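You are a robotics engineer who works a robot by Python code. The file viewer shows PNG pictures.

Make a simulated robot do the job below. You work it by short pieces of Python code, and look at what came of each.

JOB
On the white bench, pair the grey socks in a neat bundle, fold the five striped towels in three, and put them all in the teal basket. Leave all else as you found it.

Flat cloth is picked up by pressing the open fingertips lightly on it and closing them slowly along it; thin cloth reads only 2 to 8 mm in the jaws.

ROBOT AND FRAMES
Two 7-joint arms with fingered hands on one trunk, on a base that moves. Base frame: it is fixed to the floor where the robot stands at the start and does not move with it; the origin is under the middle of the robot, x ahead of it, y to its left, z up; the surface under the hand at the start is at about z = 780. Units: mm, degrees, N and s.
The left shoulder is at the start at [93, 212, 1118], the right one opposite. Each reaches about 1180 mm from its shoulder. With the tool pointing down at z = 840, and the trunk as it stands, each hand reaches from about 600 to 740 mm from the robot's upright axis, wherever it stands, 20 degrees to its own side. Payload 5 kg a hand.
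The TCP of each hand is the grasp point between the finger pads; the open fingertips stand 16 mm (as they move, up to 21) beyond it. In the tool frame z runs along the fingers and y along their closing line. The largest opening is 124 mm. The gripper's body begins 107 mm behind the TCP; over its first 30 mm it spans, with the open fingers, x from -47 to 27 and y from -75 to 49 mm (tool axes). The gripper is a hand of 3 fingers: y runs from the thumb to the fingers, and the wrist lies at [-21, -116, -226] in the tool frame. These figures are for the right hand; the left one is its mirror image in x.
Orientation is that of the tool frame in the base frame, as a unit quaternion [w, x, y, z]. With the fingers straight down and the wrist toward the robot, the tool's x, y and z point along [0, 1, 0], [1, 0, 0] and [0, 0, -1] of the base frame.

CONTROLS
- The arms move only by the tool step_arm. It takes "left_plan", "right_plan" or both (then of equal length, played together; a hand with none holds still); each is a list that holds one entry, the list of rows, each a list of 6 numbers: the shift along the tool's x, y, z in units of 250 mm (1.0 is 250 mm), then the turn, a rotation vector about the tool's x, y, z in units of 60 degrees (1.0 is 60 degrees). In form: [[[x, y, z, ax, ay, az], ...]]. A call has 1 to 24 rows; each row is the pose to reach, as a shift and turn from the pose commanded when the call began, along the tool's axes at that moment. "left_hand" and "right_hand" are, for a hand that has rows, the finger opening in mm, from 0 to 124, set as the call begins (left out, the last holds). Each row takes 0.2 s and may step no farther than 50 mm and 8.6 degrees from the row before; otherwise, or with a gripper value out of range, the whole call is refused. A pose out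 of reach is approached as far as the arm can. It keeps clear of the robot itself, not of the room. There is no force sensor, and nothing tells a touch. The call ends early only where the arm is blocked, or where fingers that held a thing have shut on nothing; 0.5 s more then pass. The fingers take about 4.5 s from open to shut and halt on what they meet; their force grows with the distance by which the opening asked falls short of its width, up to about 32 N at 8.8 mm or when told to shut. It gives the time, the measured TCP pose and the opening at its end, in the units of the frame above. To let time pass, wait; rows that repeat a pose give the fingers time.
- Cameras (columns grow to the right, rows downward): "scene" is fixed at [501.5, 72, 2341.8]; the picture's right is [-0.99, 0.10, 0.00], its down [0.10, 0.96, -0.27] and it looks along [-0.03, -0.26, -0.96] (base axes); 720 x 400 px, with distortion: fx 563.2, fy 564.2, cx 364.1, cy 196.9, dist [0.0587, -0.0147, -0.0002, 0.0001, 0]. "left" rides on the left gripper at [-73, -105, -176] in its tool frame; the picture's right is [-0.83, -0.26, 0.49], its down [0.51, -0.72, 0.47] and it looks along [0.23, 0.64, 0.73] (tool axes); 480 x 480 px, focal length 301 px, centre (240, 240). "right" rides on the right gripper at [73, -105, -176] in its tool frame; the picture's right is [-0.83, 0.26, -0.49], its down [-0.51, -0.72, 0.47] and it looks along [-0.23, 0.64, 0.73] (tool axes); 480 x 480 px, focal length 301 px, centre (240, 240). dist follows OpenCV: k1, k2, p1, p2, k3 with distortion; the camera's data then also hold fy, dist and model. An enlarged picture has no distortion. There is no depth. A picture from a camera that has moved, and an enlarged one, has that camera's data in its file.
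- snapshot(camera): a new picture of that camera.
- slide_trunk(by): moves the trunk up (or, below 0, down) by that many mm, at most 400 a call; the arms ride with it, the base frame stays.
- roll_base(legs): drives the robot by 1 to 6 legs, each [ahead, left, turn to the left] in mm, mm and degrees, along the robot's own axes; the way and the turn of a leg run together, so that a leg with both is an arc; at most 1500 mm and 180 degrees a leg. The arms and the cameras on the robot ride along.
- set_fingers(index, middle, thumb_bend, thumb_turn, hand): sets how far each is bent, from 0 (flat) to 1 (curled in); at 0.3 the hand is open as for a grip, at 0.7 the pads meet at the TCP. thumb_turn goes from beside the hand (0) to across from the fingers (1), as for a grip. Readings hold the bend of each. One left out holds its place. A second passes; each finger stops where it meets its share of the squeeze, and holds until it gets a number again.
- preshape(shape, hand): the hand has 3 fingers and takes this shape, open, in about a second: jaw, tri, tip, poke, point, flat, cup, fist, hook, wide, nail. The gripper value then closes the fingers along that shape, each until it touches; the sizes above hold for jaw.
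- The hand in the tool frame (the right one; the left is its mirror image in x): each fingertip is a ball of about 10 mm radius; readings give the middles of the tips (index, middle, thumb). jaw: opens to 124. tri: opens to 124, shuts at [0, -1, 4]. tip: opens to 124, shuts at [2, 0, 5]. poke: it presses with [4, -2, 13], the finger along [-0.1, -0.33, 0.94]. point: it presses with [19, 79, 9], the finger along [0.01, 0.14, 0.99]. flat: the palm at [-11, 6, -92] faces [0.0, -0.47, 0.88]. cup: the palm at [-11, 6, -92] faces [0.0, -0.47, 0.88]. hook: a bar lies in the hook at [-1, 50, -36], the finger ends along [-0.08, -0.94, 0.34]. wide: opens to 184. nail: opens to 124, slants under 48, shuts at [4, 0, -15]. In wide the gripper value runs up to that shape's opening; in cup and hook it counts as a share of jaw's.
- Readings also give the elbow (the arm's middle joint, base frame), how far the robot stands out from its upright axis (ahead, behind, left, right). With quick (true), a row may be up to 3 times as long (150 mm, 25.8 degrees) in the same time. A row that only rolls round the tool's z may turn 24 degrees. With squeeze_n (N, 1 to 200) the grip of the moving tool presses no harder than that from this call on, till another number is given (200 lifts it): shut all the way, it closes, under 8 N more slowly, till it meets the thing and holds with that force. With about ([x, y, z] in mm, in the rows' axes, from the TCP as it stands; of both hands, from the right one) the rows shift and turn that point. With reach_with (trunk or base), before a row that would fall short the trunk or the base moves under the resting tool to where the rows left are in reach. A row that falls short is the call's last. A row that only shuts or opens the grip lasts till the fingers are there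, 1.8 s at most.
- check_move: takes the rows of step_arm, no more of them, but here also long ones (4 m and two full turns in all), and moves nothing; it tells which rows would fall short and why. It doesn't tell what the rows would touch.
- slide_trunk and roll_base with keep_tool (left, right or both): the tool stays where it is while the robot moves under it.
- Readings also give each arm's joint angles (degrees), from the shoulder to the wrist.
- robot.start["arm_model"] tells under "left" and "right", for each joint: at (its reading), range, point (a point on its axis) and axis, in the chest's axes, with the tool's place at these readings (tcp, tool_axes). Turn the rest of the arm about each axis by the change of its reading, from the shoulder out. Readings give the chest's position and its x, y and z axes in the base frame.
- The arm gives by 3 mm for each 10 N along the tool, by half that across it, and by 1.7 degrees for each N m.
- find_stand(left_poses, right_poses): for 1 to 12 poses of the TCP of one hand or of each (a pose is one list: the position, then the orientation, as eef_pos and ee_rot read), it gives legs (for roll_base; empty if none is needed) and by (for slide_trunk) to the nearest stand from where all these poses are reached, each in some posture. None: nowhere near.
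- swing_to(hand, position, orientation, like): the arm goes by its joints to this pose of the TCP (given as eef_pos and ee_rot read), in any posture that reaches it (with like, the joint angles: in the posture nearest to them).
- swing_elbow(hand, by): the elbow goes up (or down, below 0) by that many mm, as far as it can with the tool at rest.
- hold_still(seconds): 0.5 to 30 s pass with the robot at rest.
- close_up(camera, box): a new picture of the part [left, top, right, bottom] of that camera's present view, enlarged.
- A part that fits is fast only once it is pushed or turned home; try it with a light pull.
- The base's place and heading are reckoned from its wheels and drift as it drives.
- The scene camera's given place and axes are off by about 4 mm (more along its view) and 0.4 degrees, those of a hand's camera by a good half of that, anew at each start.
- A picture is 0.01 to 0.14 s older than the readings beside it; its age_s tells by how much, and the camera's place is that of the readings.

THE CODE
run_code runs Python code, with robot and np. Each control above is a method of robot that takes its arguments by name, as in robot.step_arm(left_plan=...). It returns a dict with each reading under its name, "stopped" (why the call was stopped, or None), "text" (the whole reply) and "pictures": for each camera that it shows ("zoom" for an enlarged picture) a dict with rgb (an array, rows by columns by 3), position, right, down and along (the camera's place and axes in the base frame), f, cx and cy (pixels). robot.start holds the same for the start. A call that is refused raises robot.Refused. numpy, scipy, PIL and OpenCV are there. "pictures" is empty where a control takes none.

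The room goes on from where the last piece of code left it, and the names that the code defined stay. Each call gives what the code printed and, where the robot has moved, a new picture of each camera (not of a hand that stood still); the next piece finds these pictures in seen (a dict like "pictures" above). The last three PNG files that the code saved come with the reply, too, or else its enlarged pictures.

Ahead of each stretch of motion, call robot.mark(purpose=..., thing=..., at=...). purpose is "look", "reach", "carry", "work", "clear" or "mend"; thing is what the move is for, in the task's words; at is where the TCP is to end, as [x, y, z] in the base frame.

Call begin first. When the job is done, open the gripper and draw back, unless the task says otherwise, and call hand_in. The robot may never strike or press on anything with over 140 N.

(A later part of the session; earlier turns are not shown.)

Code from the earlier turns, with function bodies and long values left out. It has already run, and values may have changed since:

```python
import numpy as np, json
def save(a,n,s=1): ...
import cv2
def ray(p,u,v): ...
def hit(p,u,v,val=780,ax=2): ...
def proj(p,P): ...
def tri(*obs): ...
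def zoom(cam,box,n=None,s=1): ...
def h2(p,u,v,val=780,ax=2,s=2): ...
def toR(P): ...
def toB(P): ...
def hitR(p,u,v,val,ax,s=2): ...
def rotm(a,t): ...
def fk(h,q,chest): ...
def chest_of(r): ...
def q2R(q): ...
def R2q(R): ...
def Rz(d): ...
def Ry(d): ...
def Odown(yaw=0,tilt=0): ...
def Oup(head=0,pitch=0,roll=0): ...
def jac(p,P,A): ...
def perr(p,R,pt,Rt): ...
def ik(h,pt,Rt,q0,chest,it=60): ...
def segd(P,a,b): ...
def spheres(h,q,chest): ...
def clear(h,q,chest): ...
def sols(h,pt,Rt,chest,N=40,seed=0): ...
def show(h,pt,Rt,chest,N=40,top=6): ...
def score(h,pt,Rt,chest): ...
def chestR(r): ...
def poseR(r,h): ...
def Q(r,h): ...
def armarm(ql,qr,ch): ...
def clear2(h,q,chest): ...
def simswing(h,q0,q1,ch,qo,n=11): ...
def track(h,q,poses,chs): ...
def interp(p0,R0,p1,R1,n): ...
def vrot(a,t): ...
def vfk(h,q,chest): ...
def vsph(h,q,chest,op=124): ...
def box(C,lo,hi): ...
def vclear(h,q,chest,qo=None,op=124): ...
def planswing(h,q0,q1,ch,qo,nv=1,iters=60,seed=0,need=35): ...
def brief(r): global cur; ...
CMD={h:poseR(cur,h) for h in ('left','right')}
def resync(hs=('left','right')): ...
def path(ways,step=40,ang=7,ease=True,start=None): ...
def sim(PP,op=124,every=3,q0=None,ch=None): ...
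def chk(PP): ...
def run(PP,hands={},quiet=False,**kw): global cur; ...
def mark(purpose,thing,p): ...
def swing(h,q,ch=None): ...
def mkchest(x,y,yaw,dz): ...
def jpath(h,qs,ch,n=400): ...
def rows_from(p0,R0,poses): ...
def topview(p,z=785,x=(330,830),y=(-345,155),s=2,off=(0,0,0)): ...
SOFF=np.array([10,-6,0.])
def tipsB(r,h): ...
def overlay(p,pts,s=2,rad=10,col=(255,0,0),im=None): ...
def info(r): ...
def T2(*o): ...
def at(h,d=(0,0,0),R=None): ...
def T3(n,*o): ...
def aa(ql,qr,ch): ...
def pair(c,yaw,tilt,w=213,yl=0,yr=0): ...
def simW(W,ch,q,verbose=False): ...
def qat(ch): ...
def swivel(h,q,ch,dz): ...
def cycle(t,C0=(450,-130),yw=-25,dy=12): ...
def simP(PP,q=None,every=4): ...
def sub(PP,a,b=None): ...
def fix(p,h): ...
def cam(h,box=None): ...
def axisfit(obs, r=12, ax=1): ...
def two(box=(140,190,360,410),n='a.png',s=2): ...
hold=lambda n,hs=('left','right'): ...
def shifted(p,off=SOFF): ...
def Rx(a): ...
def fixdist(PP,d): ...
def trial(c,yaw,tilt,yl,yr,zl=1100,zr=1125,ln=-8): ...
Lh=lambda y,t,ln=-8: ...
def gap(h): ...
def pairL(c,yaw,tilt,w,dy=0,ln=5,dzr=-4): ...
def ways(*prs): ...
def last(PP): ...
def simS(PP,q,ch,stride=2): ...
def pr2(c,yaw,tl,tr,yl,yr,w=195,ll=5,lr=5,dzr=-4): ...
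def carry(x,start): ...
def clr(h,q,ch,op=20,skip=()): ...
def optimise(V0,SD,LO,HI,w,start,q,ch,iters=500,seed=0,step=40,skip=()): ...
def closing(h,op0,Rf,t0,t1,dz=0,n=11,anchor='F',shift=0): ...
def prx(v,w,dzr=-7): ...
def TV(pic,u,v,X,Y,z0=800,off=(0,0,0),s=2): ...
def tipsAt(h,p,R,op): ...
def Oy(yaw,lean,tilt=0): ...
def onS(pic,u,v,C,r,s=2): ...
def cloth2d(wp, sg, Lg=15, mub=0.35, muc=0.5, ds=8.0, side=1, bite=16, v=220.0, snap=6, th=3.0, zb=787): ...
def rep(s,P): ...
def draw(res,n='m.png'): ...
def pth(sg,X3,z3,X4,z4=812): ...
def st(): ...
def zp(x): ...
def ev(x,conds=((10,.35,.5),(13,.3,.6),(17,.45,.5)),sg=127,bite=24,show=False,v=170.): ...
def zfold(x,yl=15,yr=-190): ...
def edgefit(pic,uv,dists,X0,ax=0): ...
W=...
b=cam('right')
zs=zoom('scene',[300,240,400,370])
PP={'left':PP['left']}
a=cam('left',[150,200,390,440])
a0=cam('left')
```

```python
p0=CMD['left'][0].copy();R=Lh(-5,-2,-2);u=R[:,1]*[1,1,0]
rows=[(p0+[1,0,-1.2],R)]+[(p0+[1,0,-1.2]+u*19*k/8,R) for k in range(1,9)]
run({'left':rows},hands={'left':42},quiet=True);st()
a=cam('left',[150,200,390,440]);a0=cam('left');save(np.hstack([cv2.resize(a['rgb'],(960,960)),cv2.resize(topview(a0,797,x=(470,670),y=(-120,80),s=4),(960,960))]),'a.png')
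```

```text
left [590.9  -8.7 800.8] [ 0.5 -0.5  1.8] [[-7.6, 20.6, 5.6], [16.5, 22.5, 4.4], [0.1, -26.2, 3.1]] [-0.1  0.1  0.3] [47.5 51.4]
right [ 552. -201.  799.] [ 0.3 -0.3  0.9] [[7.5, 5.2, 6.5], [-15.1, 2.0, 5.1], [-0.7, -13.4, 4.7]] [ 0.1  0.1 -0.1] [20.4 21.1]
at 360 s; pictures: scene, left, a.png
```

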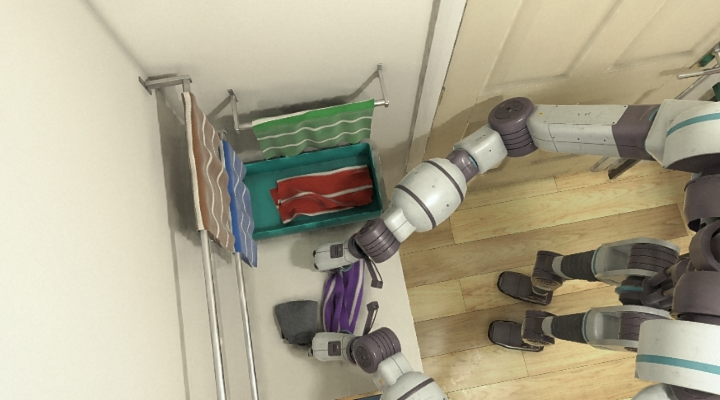

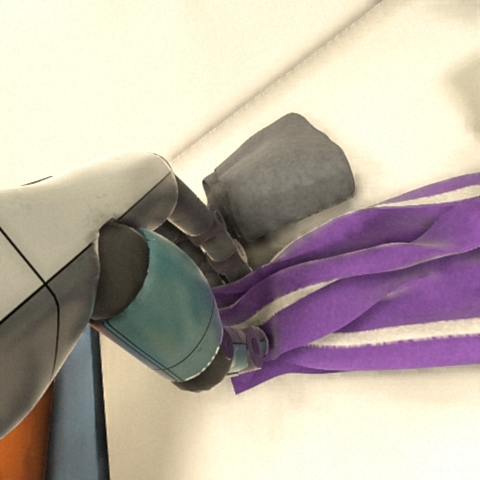

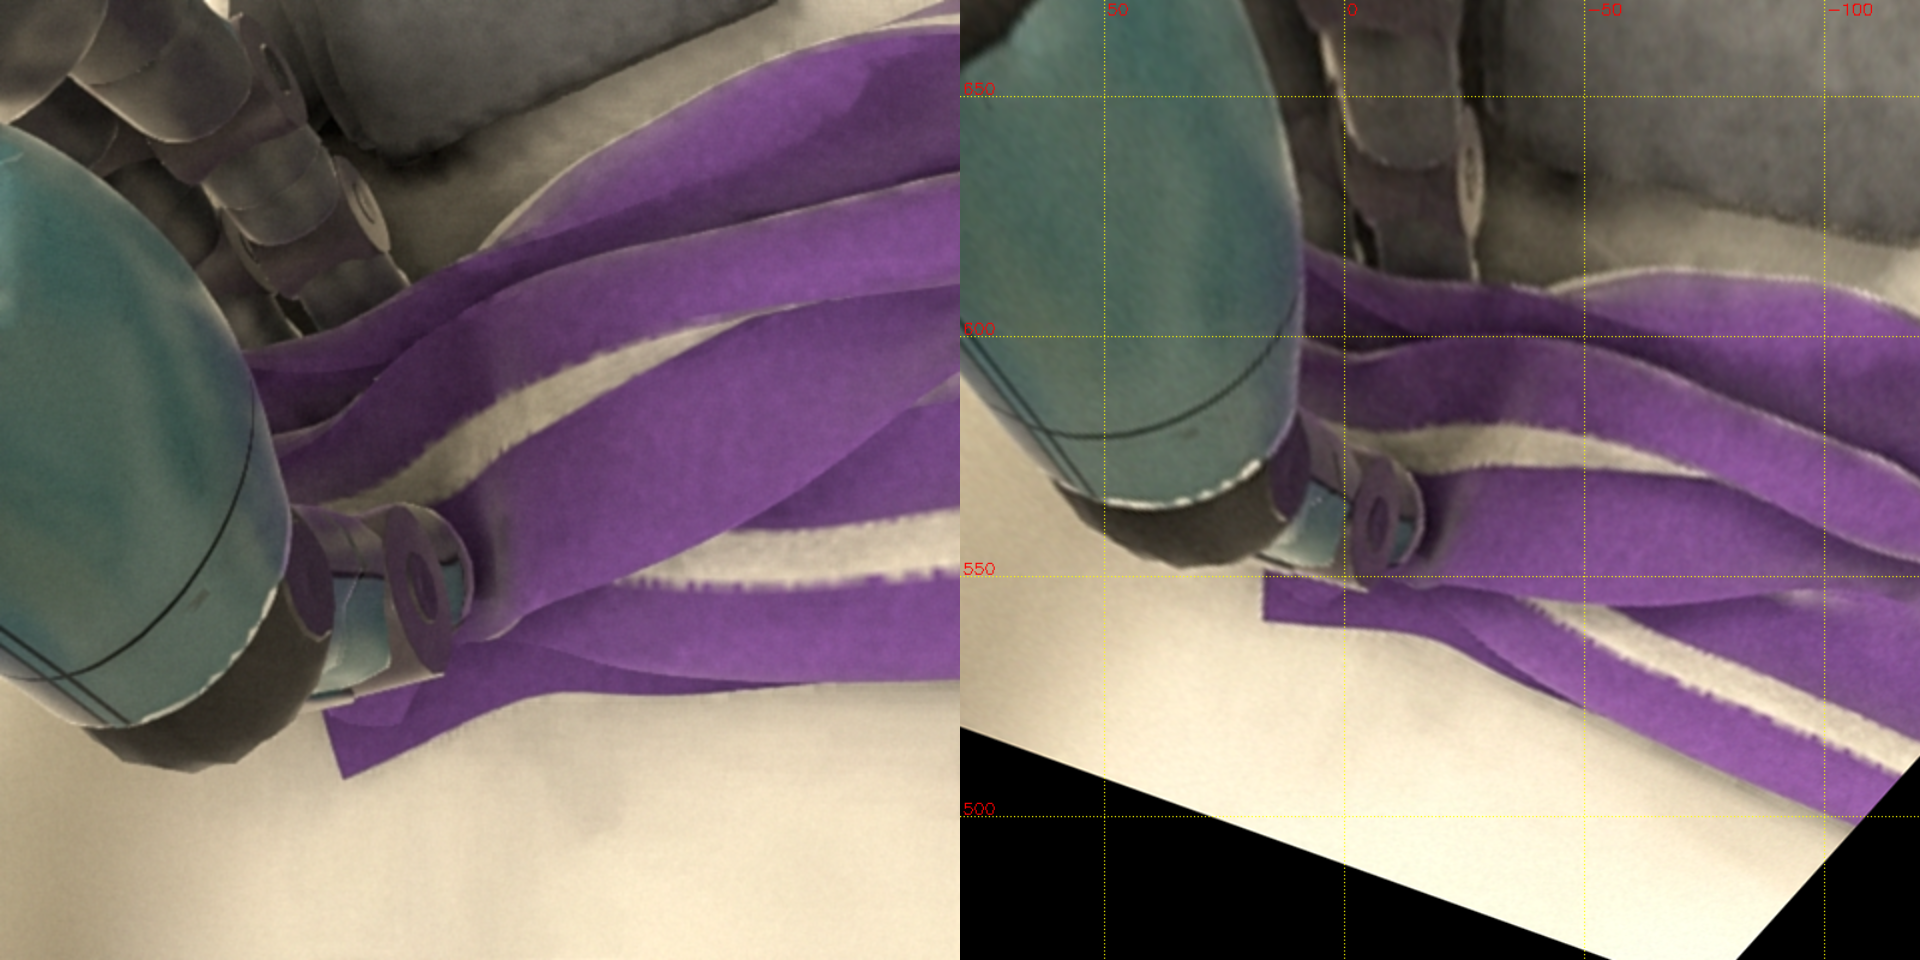

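```python
PP={'left':closing('left',28,lambda t:Lh(-5,t,-2),-2,-2.5,n=6,anchor='T')};PP={h:PP[h]+[PP[h][-1]]*2 for h in PP}
run(PP,hands={'left':0},squeeze_n=7,quiet=True);st()
W={'left':[((574,-6,822),Lh(-5,0,-3)),((540,2,862),Lh(-6,4,-4)),((480,10,900),Lh(-7,6,-5))],'right':[((549,-199,818),Oy(-12,4,0)),((525,-192,868),Oy(-15,6,5)),((480,-184,922),Oy(-20,8,8))]}
P0={h:[at(h,(0,0,1)),at(h,(0,0,3.5)),at(h,(0,0,7))] for h in CMD};P1=path(W,step=20,ang=6,start=last(P0));PP={h:P0[h]+P1[h] for h in CMD};simP(PP)
run(PP,hands={'left':0,'right':0},squeeze_n=14,quiet=True);st();a,b=two((130,200,400,470))
zs=zoom('scene',[310,240,410,370],'s.png',2)
```

```text
left [580.   -7.7 801. ] [ 0.7 -0.1  1.1] [[-7.1, 11.4, 4.9], [16.5, 12.2, 4.4], [0.3, -14.0, 1.7]] [-0.1  0.  -0.2] [26.6 30.9]
right [ 552. -201.  799.] [ 0.2 -0.1  0.7] [[7.5, 5.2, 6.5], [-15.1, 2.0, 5.1], [-0.7, -13.4, 4.7]] [ 0.1  0.1 -0.1] [20.4 21.1]
sim n 13 e 0 clear (17, 'wallY', 'elbow', 'r', 12) lim (17, 'l', 4, 12) arms (11, 'cam', 'cam', 0) |q6|min 65
    [ 35  64 -57 127  12 -72  86] [ 46  20 -61 109   7 -80  65] Relb [  -2. -461. 1021.]
left [480.  10. 900.] [ 0.3  0.4 -0.3] [[-8.5, 10.2, 4.7], [15.3, 10.4, 4.9], [0.2, -13.4, 1.8]] [-0.1  0.   0.3] [25.3 28.4]
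right [ 480. -184.  922.] [ 0.5 -0.3  0.9] [[7.5, 5.2, 6.5], [-15.1, 2.0, 5.1], [-0.7, -13.4, 4.7]] [0.  0.2 0.1] [20.4 21.1]
at 366 s; pictures: scene, right, left, a.png, s.png
```

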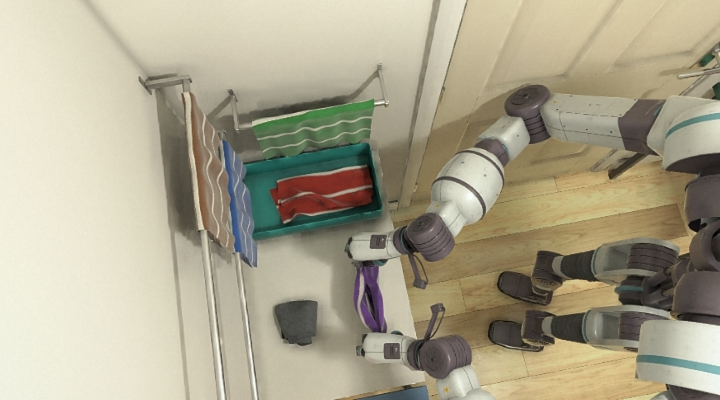

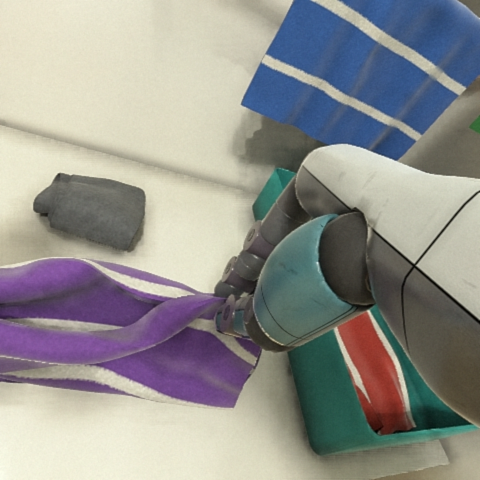

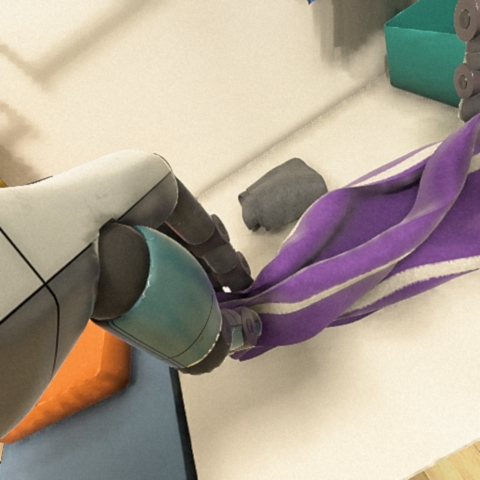

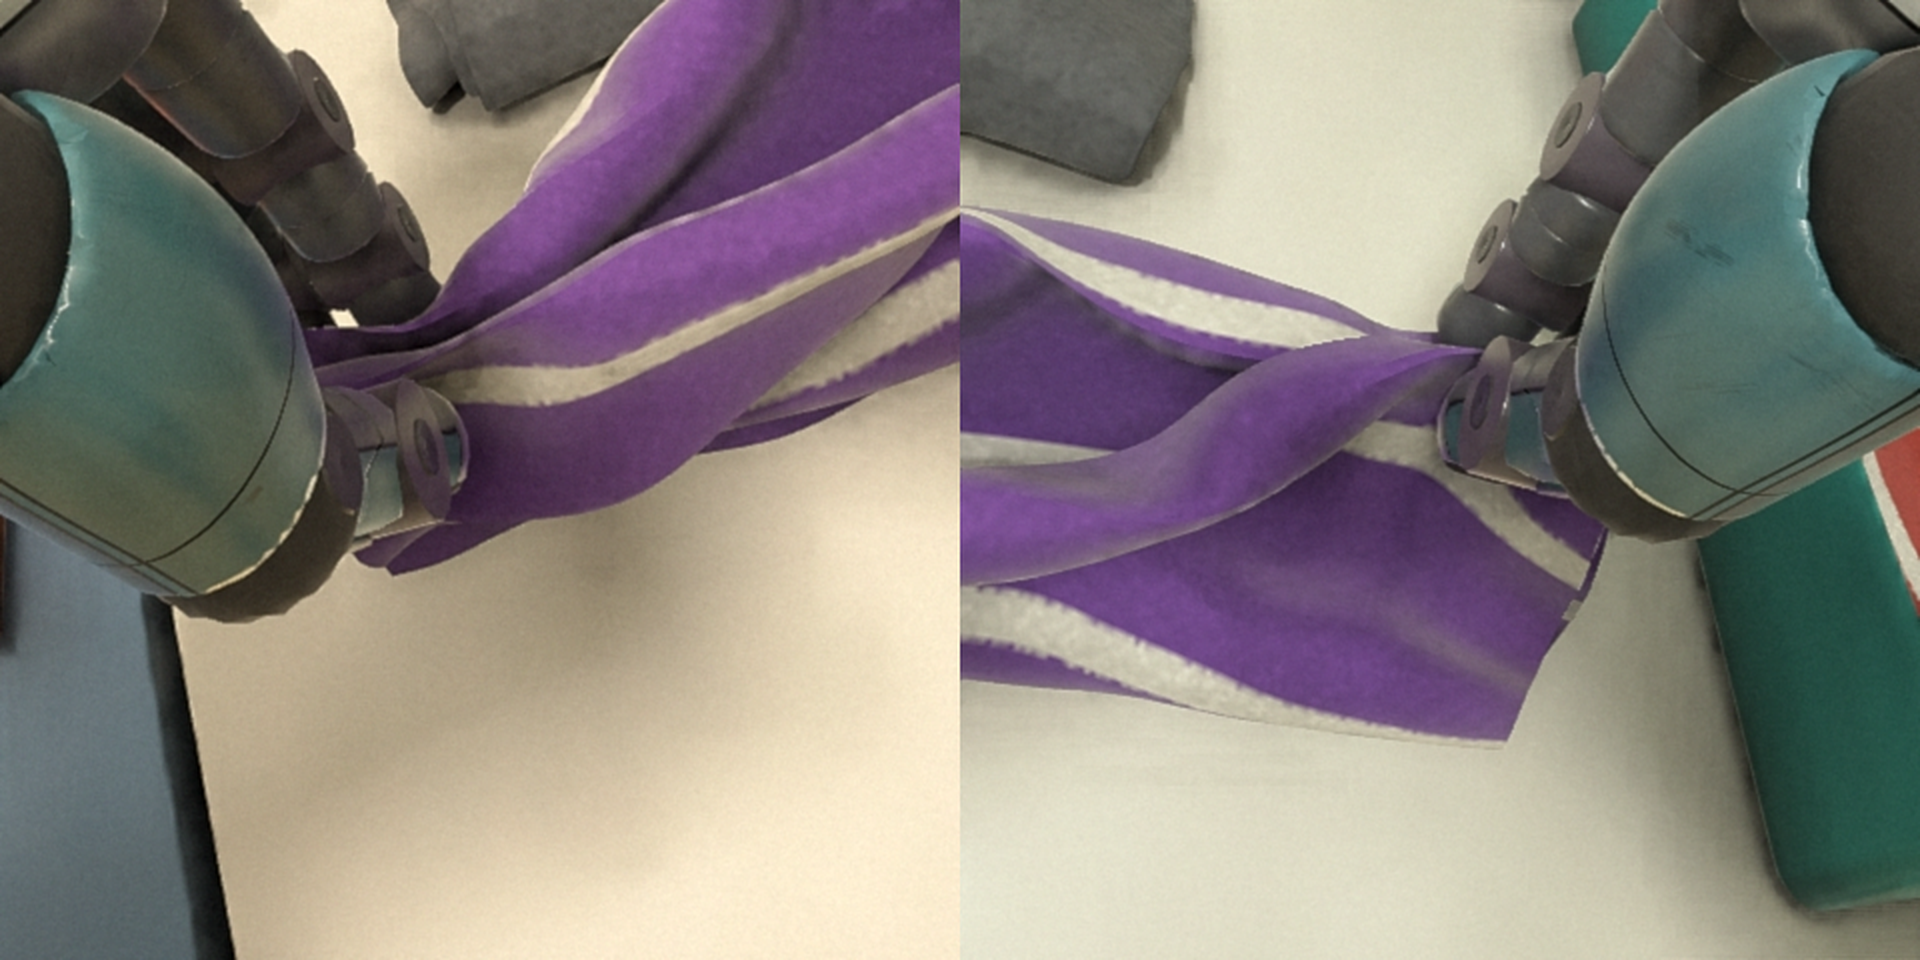

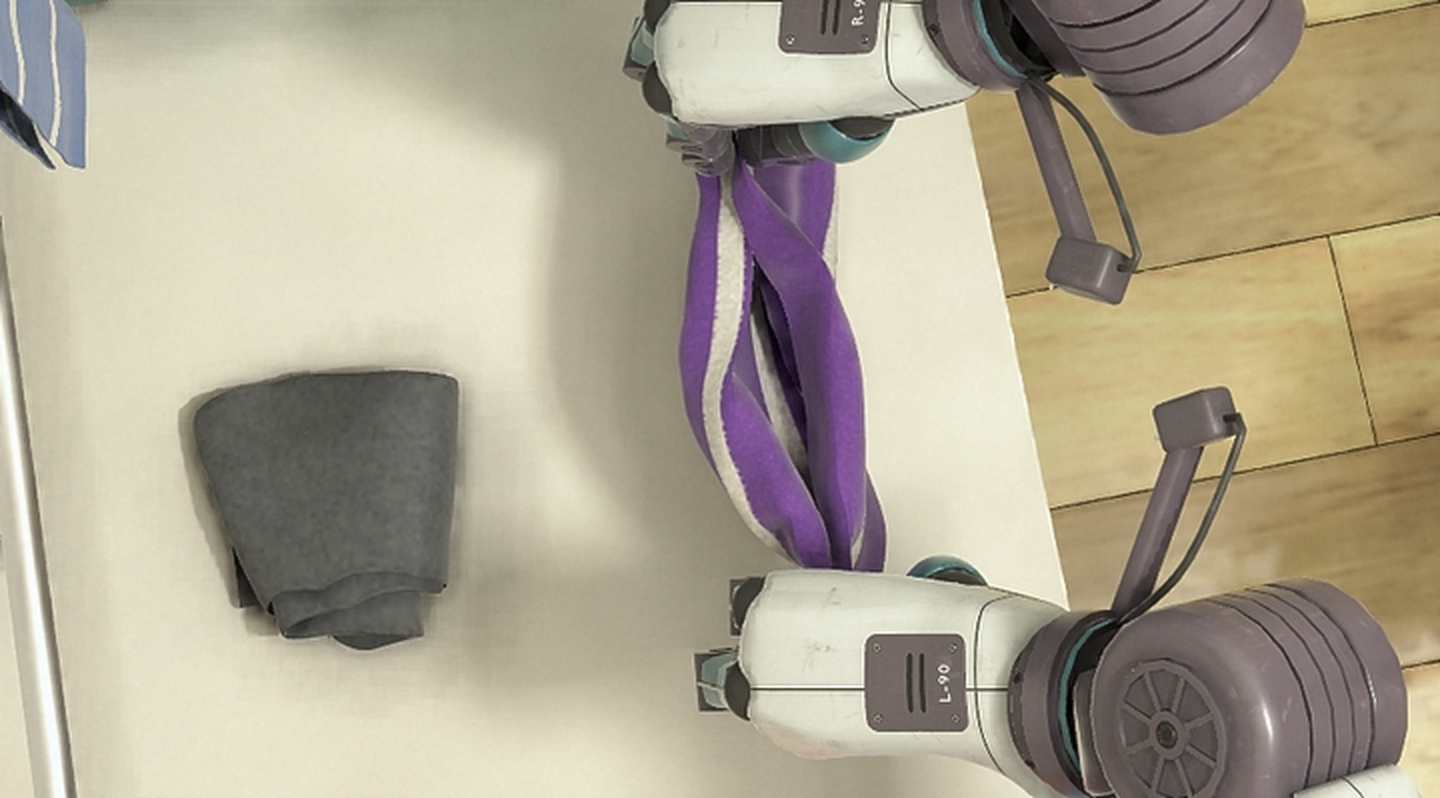

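```python
mark('mend','purple striped towel',(560,-84,830))
W={'left':[((488,16,858),Lh(-7,4,-4)),((510,18,820),Lh(-6,0,-3)),((522,18,802),Lh(-5,-2,-2))],'right':[((492,-187,872),Oy(-18,6,5)),((535,-187,820),Oy(-13,4,0)),((552,-185,794),Oy(-11,2,-2))]}
PP=path(W,step=20,ang=6);simP(PP);run(PP,quiet=True);st()
n=12;PP={}
for h,op in(('left',64),('right',40)):
    p,R=CMD[h];u=R[:,1]*[1,1,0];m=int(op/5.5)
    PP[h]=[(p+u*(op-6)/2*min(1,k/m),R) for k in range(n)]
    PP[h]+=[(PP[h][-1][0]+[0,0,z],R) for z in(5,16,28,34)]
run(PP,hands={'left':64,'right':40},quiet=True);st()
a=cam('left');b=cam('right');save(np.hstack([a['rgb'],b['rgb']]),'a.png',2)
save(np.hstack([topview(a,797,x=(430,630),y=(-120,80),s=4),topview(b,789,x=(430,630),y=(-260,-60),s=4)]),'t.png')
zs=zoom('scene',[300,245,400,375]);save(topview(zs,795,x=(430,660),y=(-270,90),s=4,off=SOFF),'s.png')
```

```text
sim n 10 e 0 clear (17, 'wallY', 'elbow', 'r', 0) lim (18, 'l', 4, 0) arms (26, 'cam', 'cam', 0) |q6|min 66
    [ 37  57 -59 111  19 -67  79] [ 51  13 -66  82  18 -66  50] Relb [  59. -419. 1037.]
left [522.  18. 802.] [-0.8 -0.4  0.6] [[-8.5, 10.2, 4.7], [15.3, 10.4, 4.9], [0.2, -13.4, 1.8]] [ 0.2 -0.1 -0.1] [25.3 28.4]
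right [ 552. -185.  794.] [-0.4  0.2  2.3] [[7.5, 5.2, 6.5], [-15.1, 2.0, 5.1], [-0.7, -13.4, 4.7]] [-0.2  0.2 -0.1] [20.4 21.1]
left [550.9  15.4 836. ] [ 0.3 -0.1 -0.5] [[-7.1, 41.8, 4.7], [16.6, 41.9, 5.1], [0.2, -43.1, 4.6]] [ 0.2 -0.1 -0.1] [85.2 86.6]
right [ 568.7 -188.2  828. ] [ 0.7 -0.3  0.7] [[8.9, 29.8, 5.1], [-16.4, 29.2, 4.6], [0.2, -30.9, 4.3]] [-0.2  0.  -0. ] [61.3 62.4]
at 373 s; pictures: scene, right, left, a.png, t.png, s.png
```

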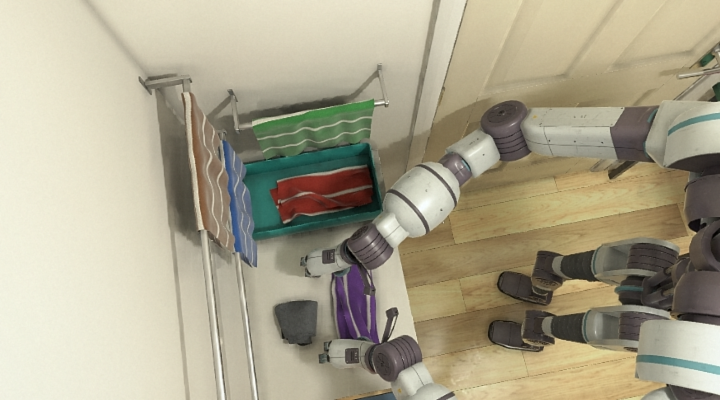

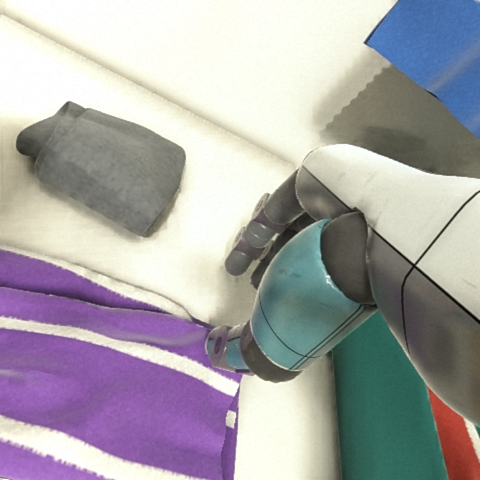

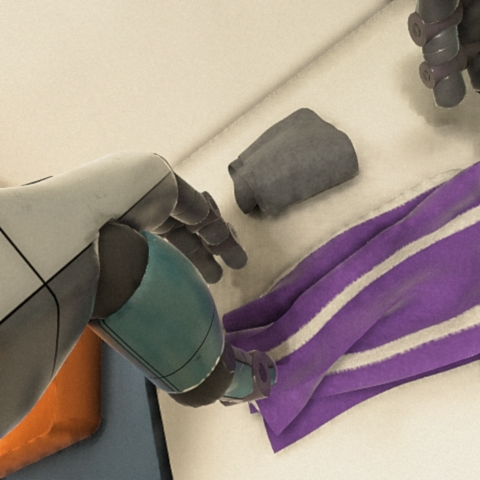

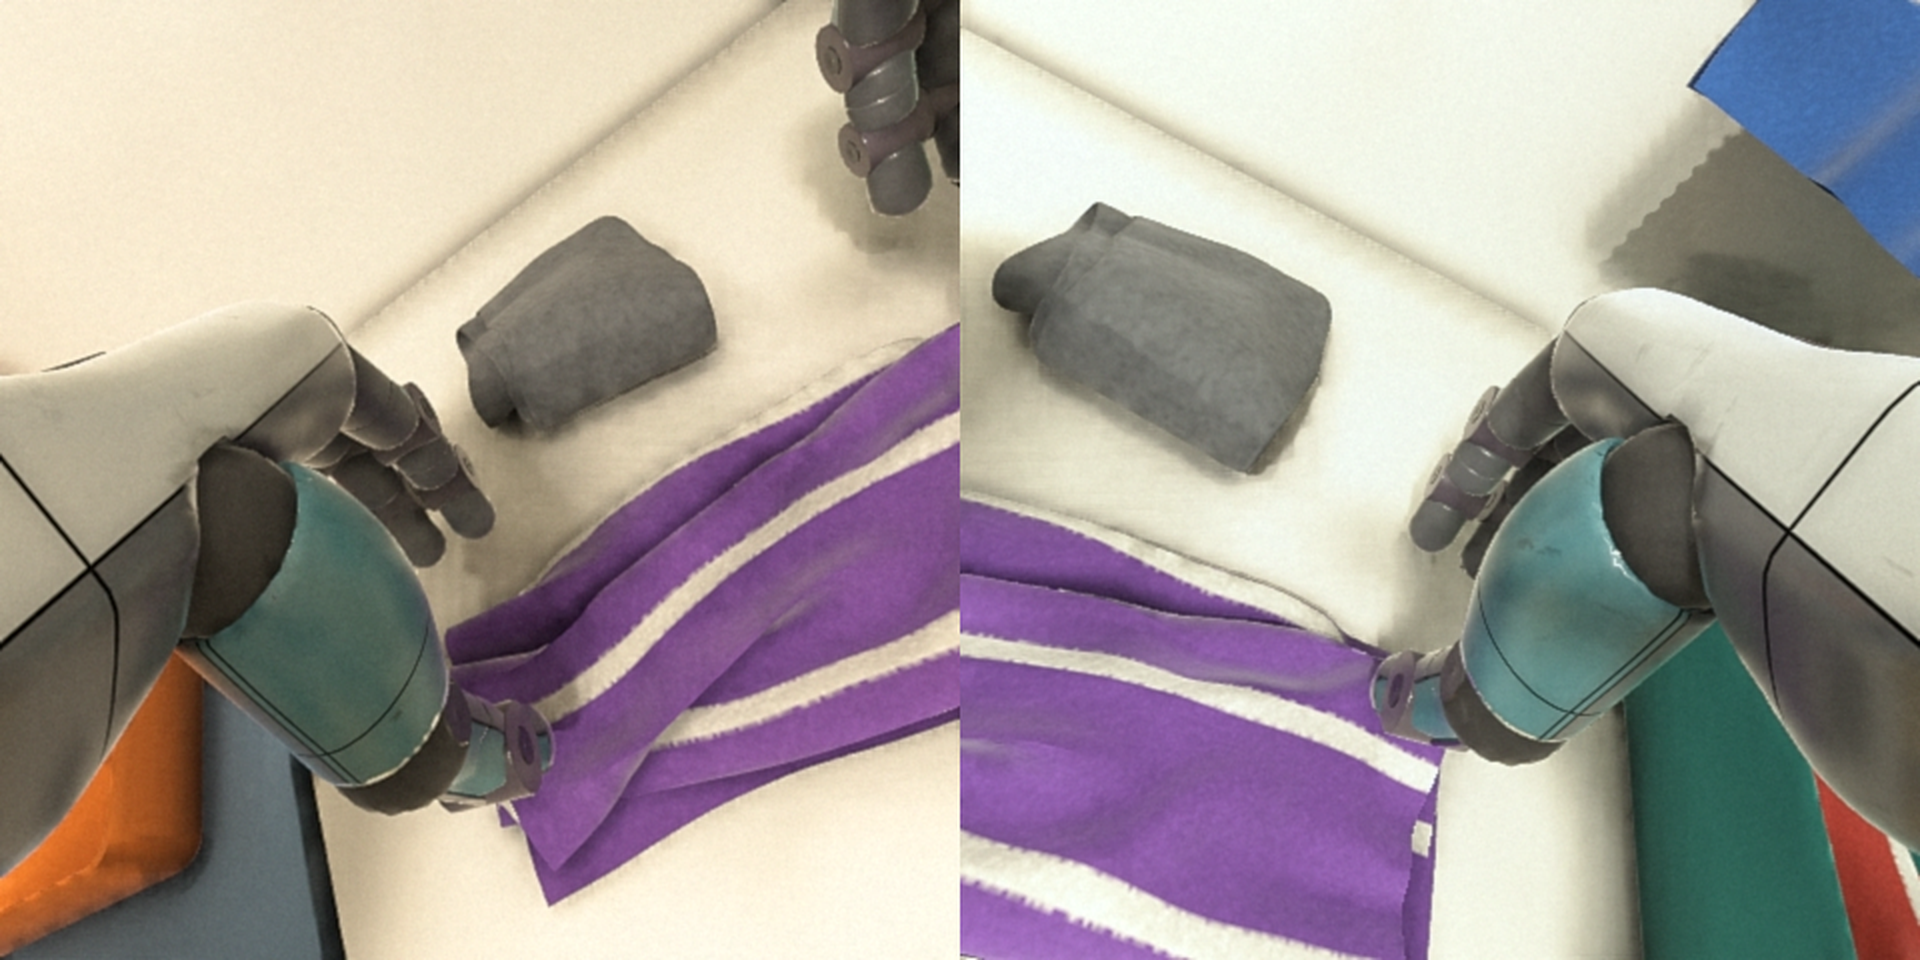

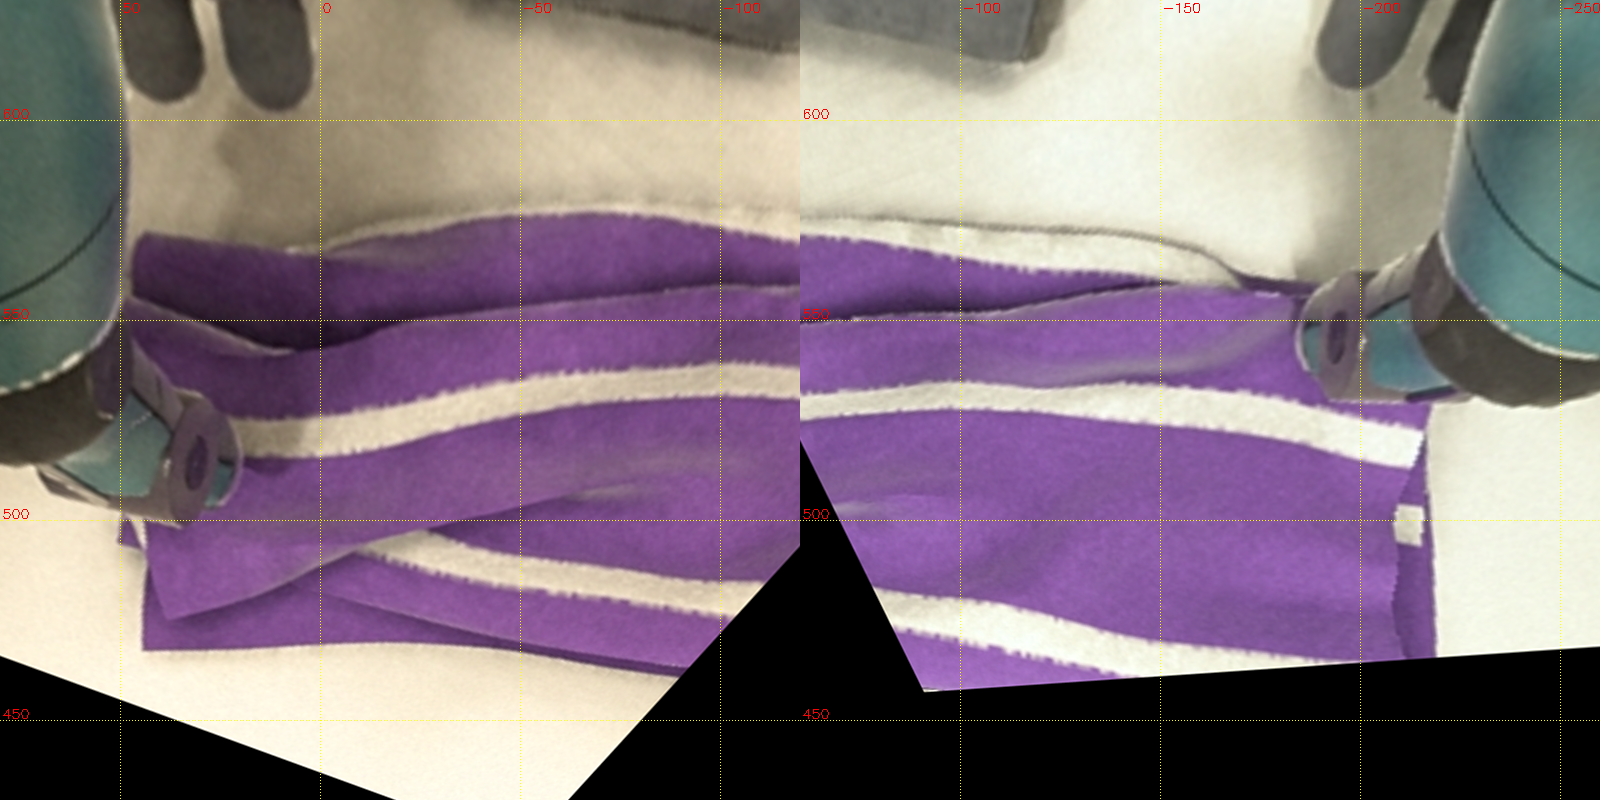

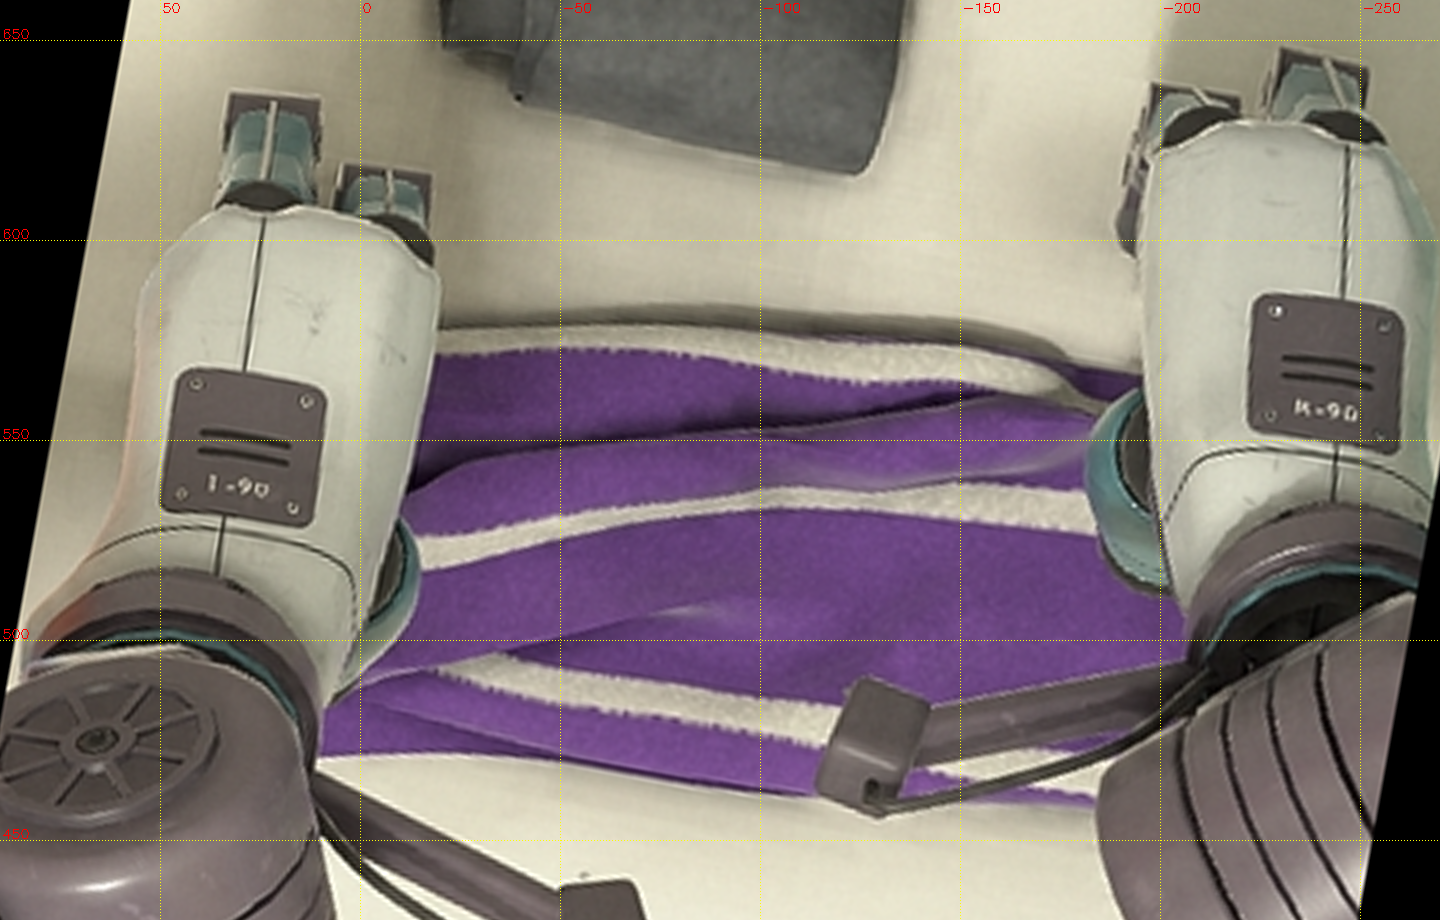

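```python
a=cam('left',[240,130,480,370]);b=cam('right',[60,240,300,480]);save(np.hstack([a['rgb'],b['rgb']]),'a.png',2)
a2=cam('left',[200,260,420,480]);b2=cam('right',[0,220,160,380]);save(np.hstack([a2['rgb'],b2['rgb']]),'b.png',2)
zs=zoom('scene',[325,262,385,348]);save(topview(zs,800,x=(440,600),y=(-230,40),s=6,off=SOFF),'s.png')
```

```text
at 373 s; pictures: a.png, b.png, s.png
```

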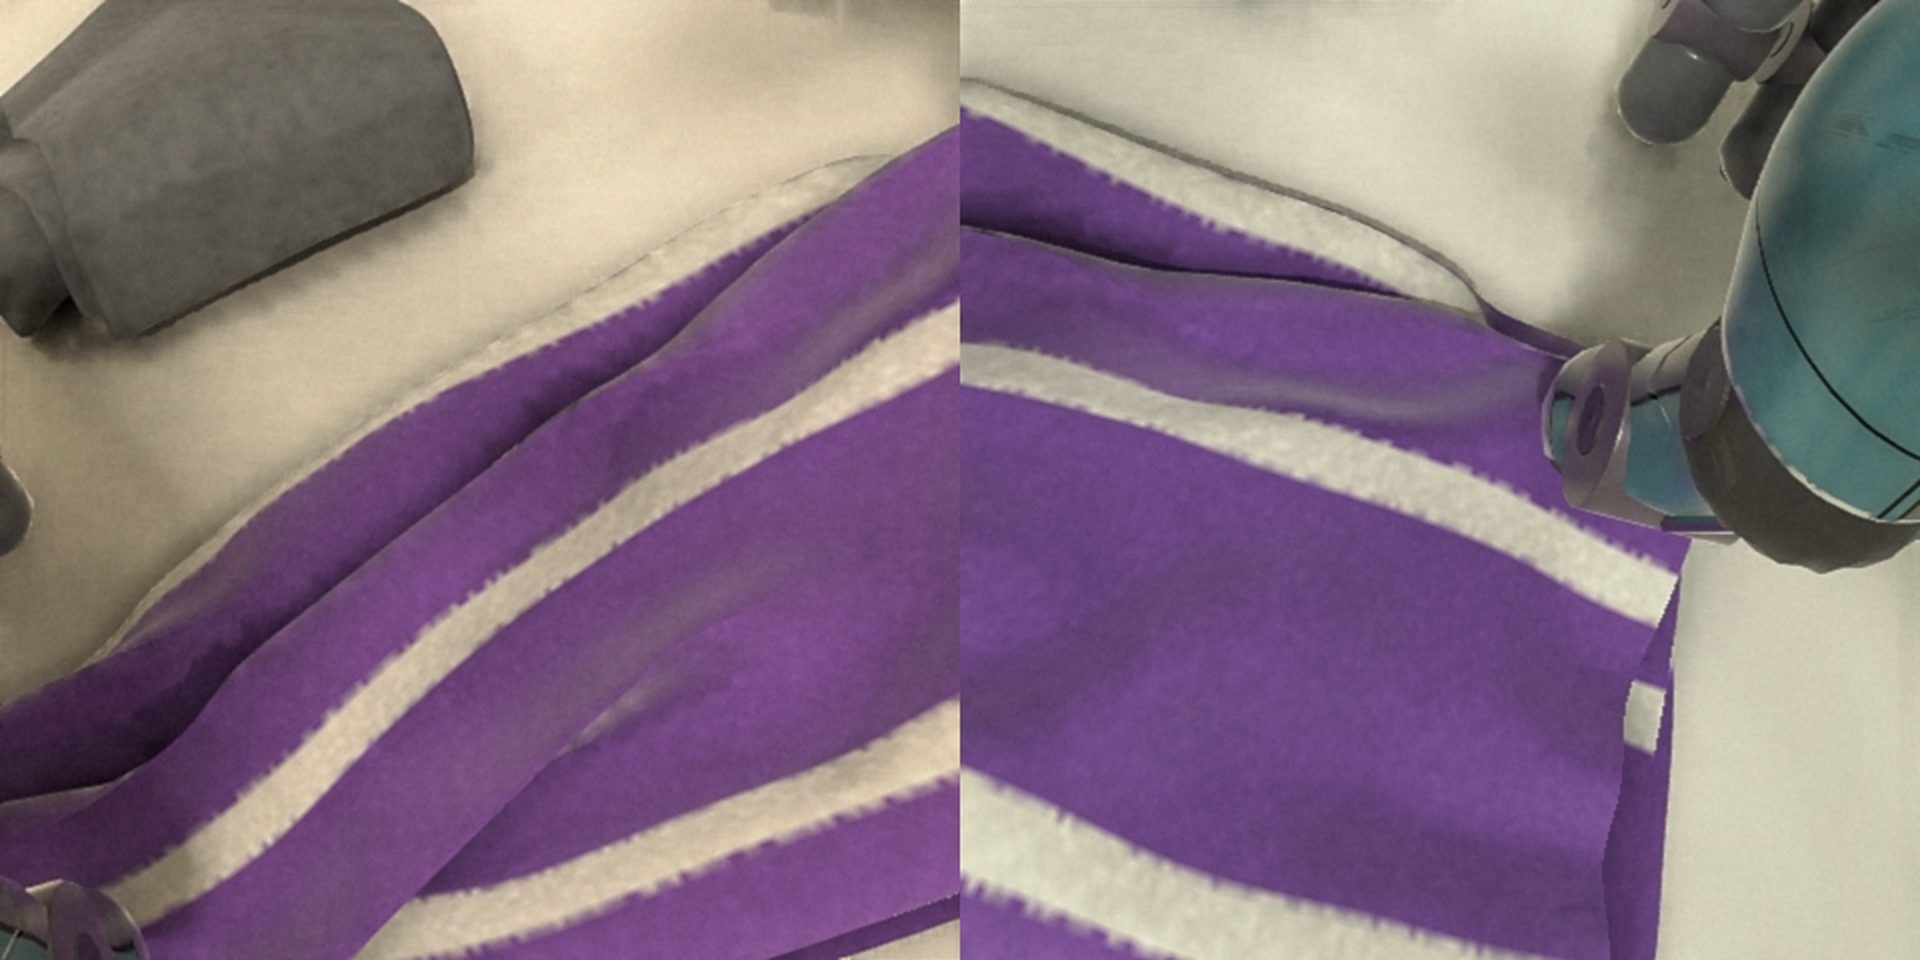

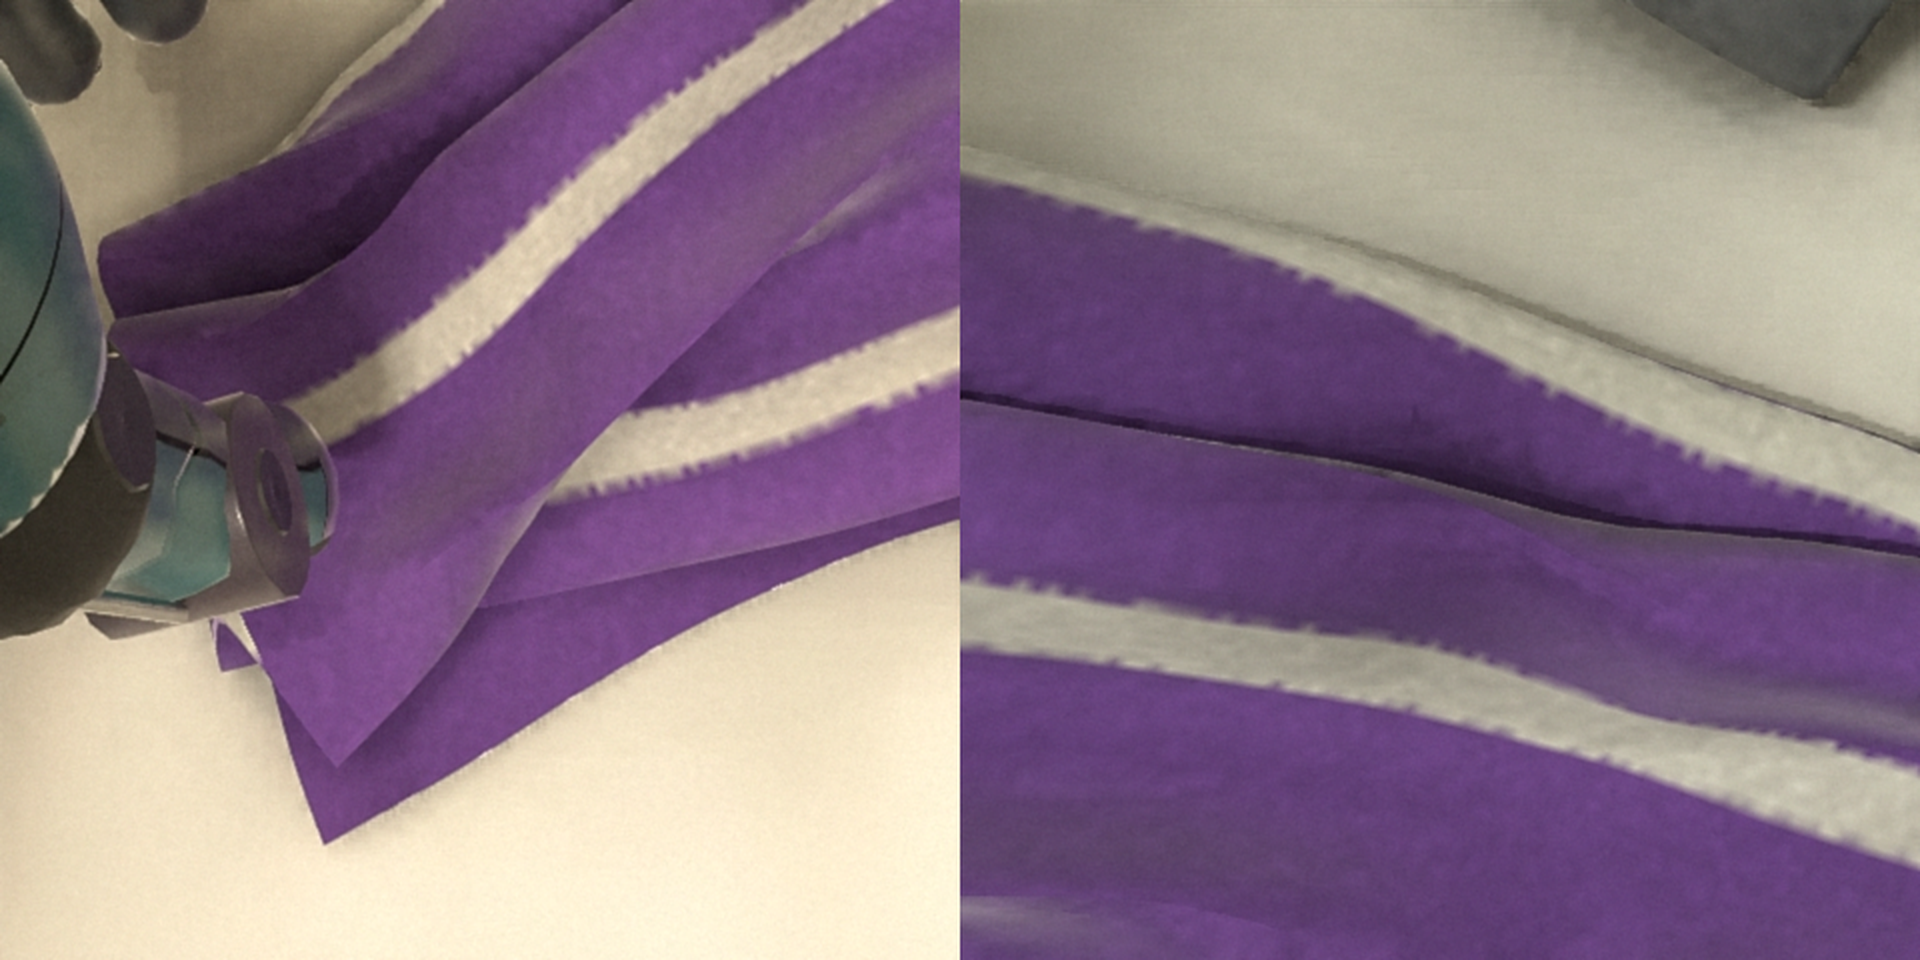

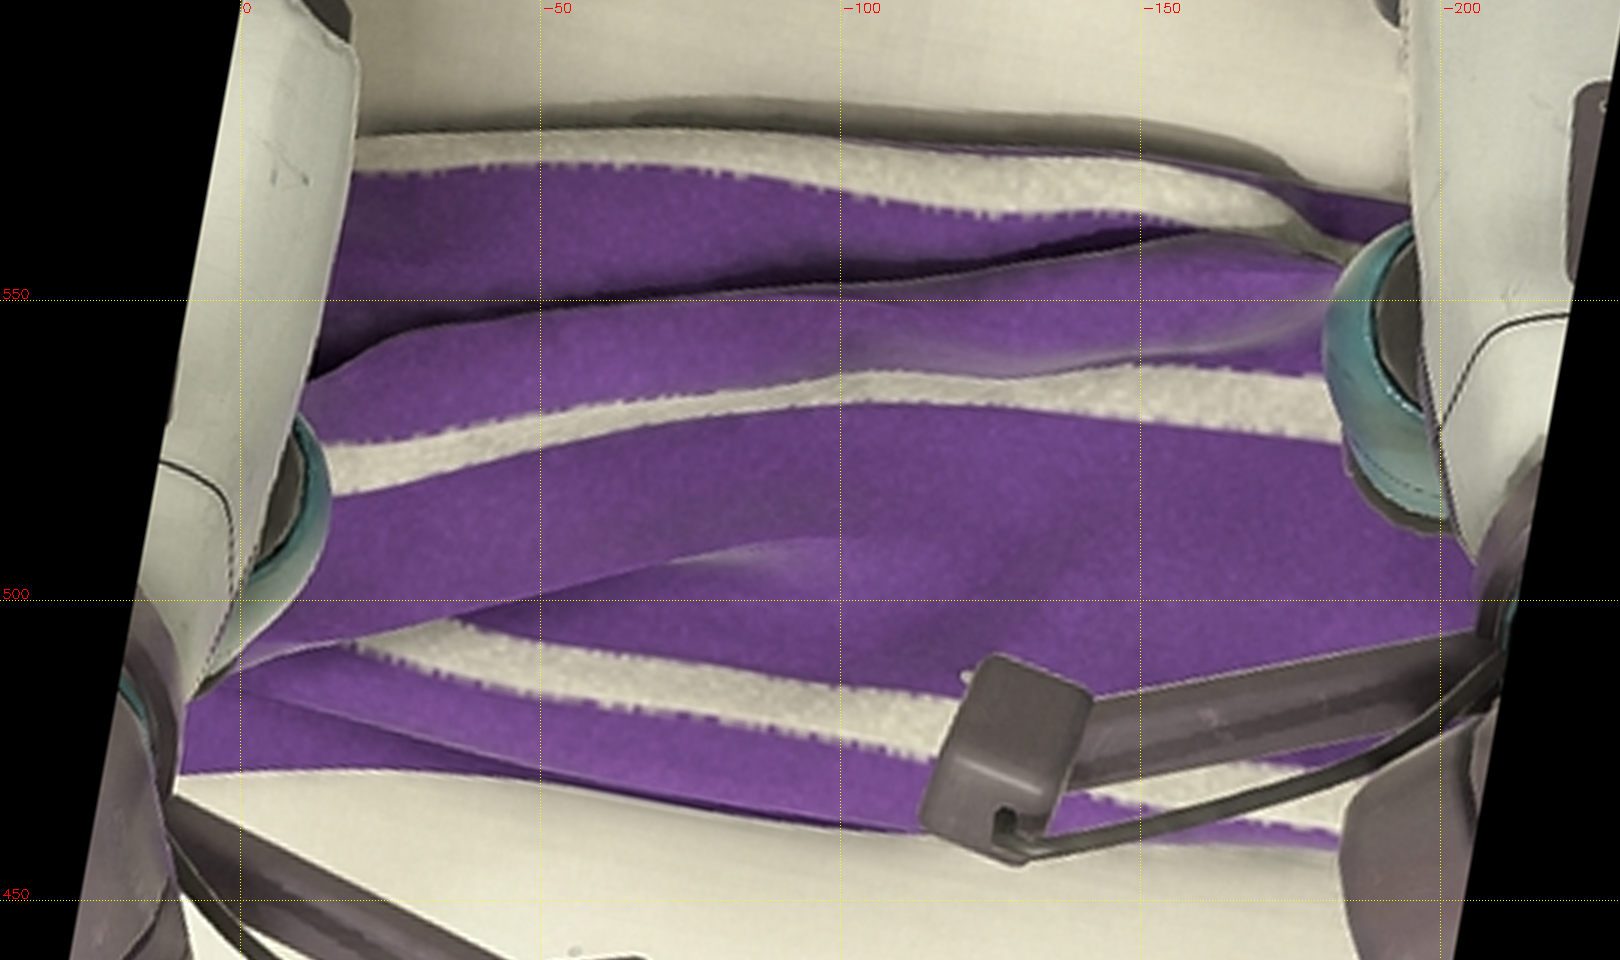

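```python
mark('mend','purple striped towel',(530,-82,800))
W={'left':[((553,14,826),Lh(-1,-5,-3)),((553,14,812),Lh(0,-6,-2)),((553,14,801),Lh(0,-6,-2))],'right':[((556,-182,820),Oy(-8,3,-5)),((552,-178,804),Oy(-7,2,-6)),((552,-178,793),Oy(-7,2,-6))]}
P1=path(W,step=6,ang=3);PP={h:[CMD[h]]*3+P1[h] for h in CMD};simP(PP);run(PP,hands={'left':13,'right':13},squeeze_n=20,quiet=True);st();a,b=two((150,210,330,420))
```

```text
sim n 13 e 0 clear (39, 'bench', 'kn', 'r', 12) lim (34, 'l', 4, 0) arms (6, 'cam', 'cam', 9) |q6|min 67
    [ 40  55 -59 105  26 -69  78] [ 52  11 -66  79  25 -67  44] Relb [  72. -414. 1045.]
left [553.  14. 801.] [1.2 0.5 1.8] [[-8.1, 15.7, 5.4], [14.6, 15.5, 4.1], [0.2, -17.4, 4.0]] [ 0.1 -0.2  0.2] [34.2 35.9]
right [ 552. -178.  793.] [-0.2 -0.1  1.2] [[9.0, 16.4, 4.7], [-16.0, 16.2, 5.2], [-0.2, -16.6, 2.9]] [ 0.1 -0.3 -0.1] [34.3 36.5]
at 377 s; pictures: scene, right, left, a.png
```

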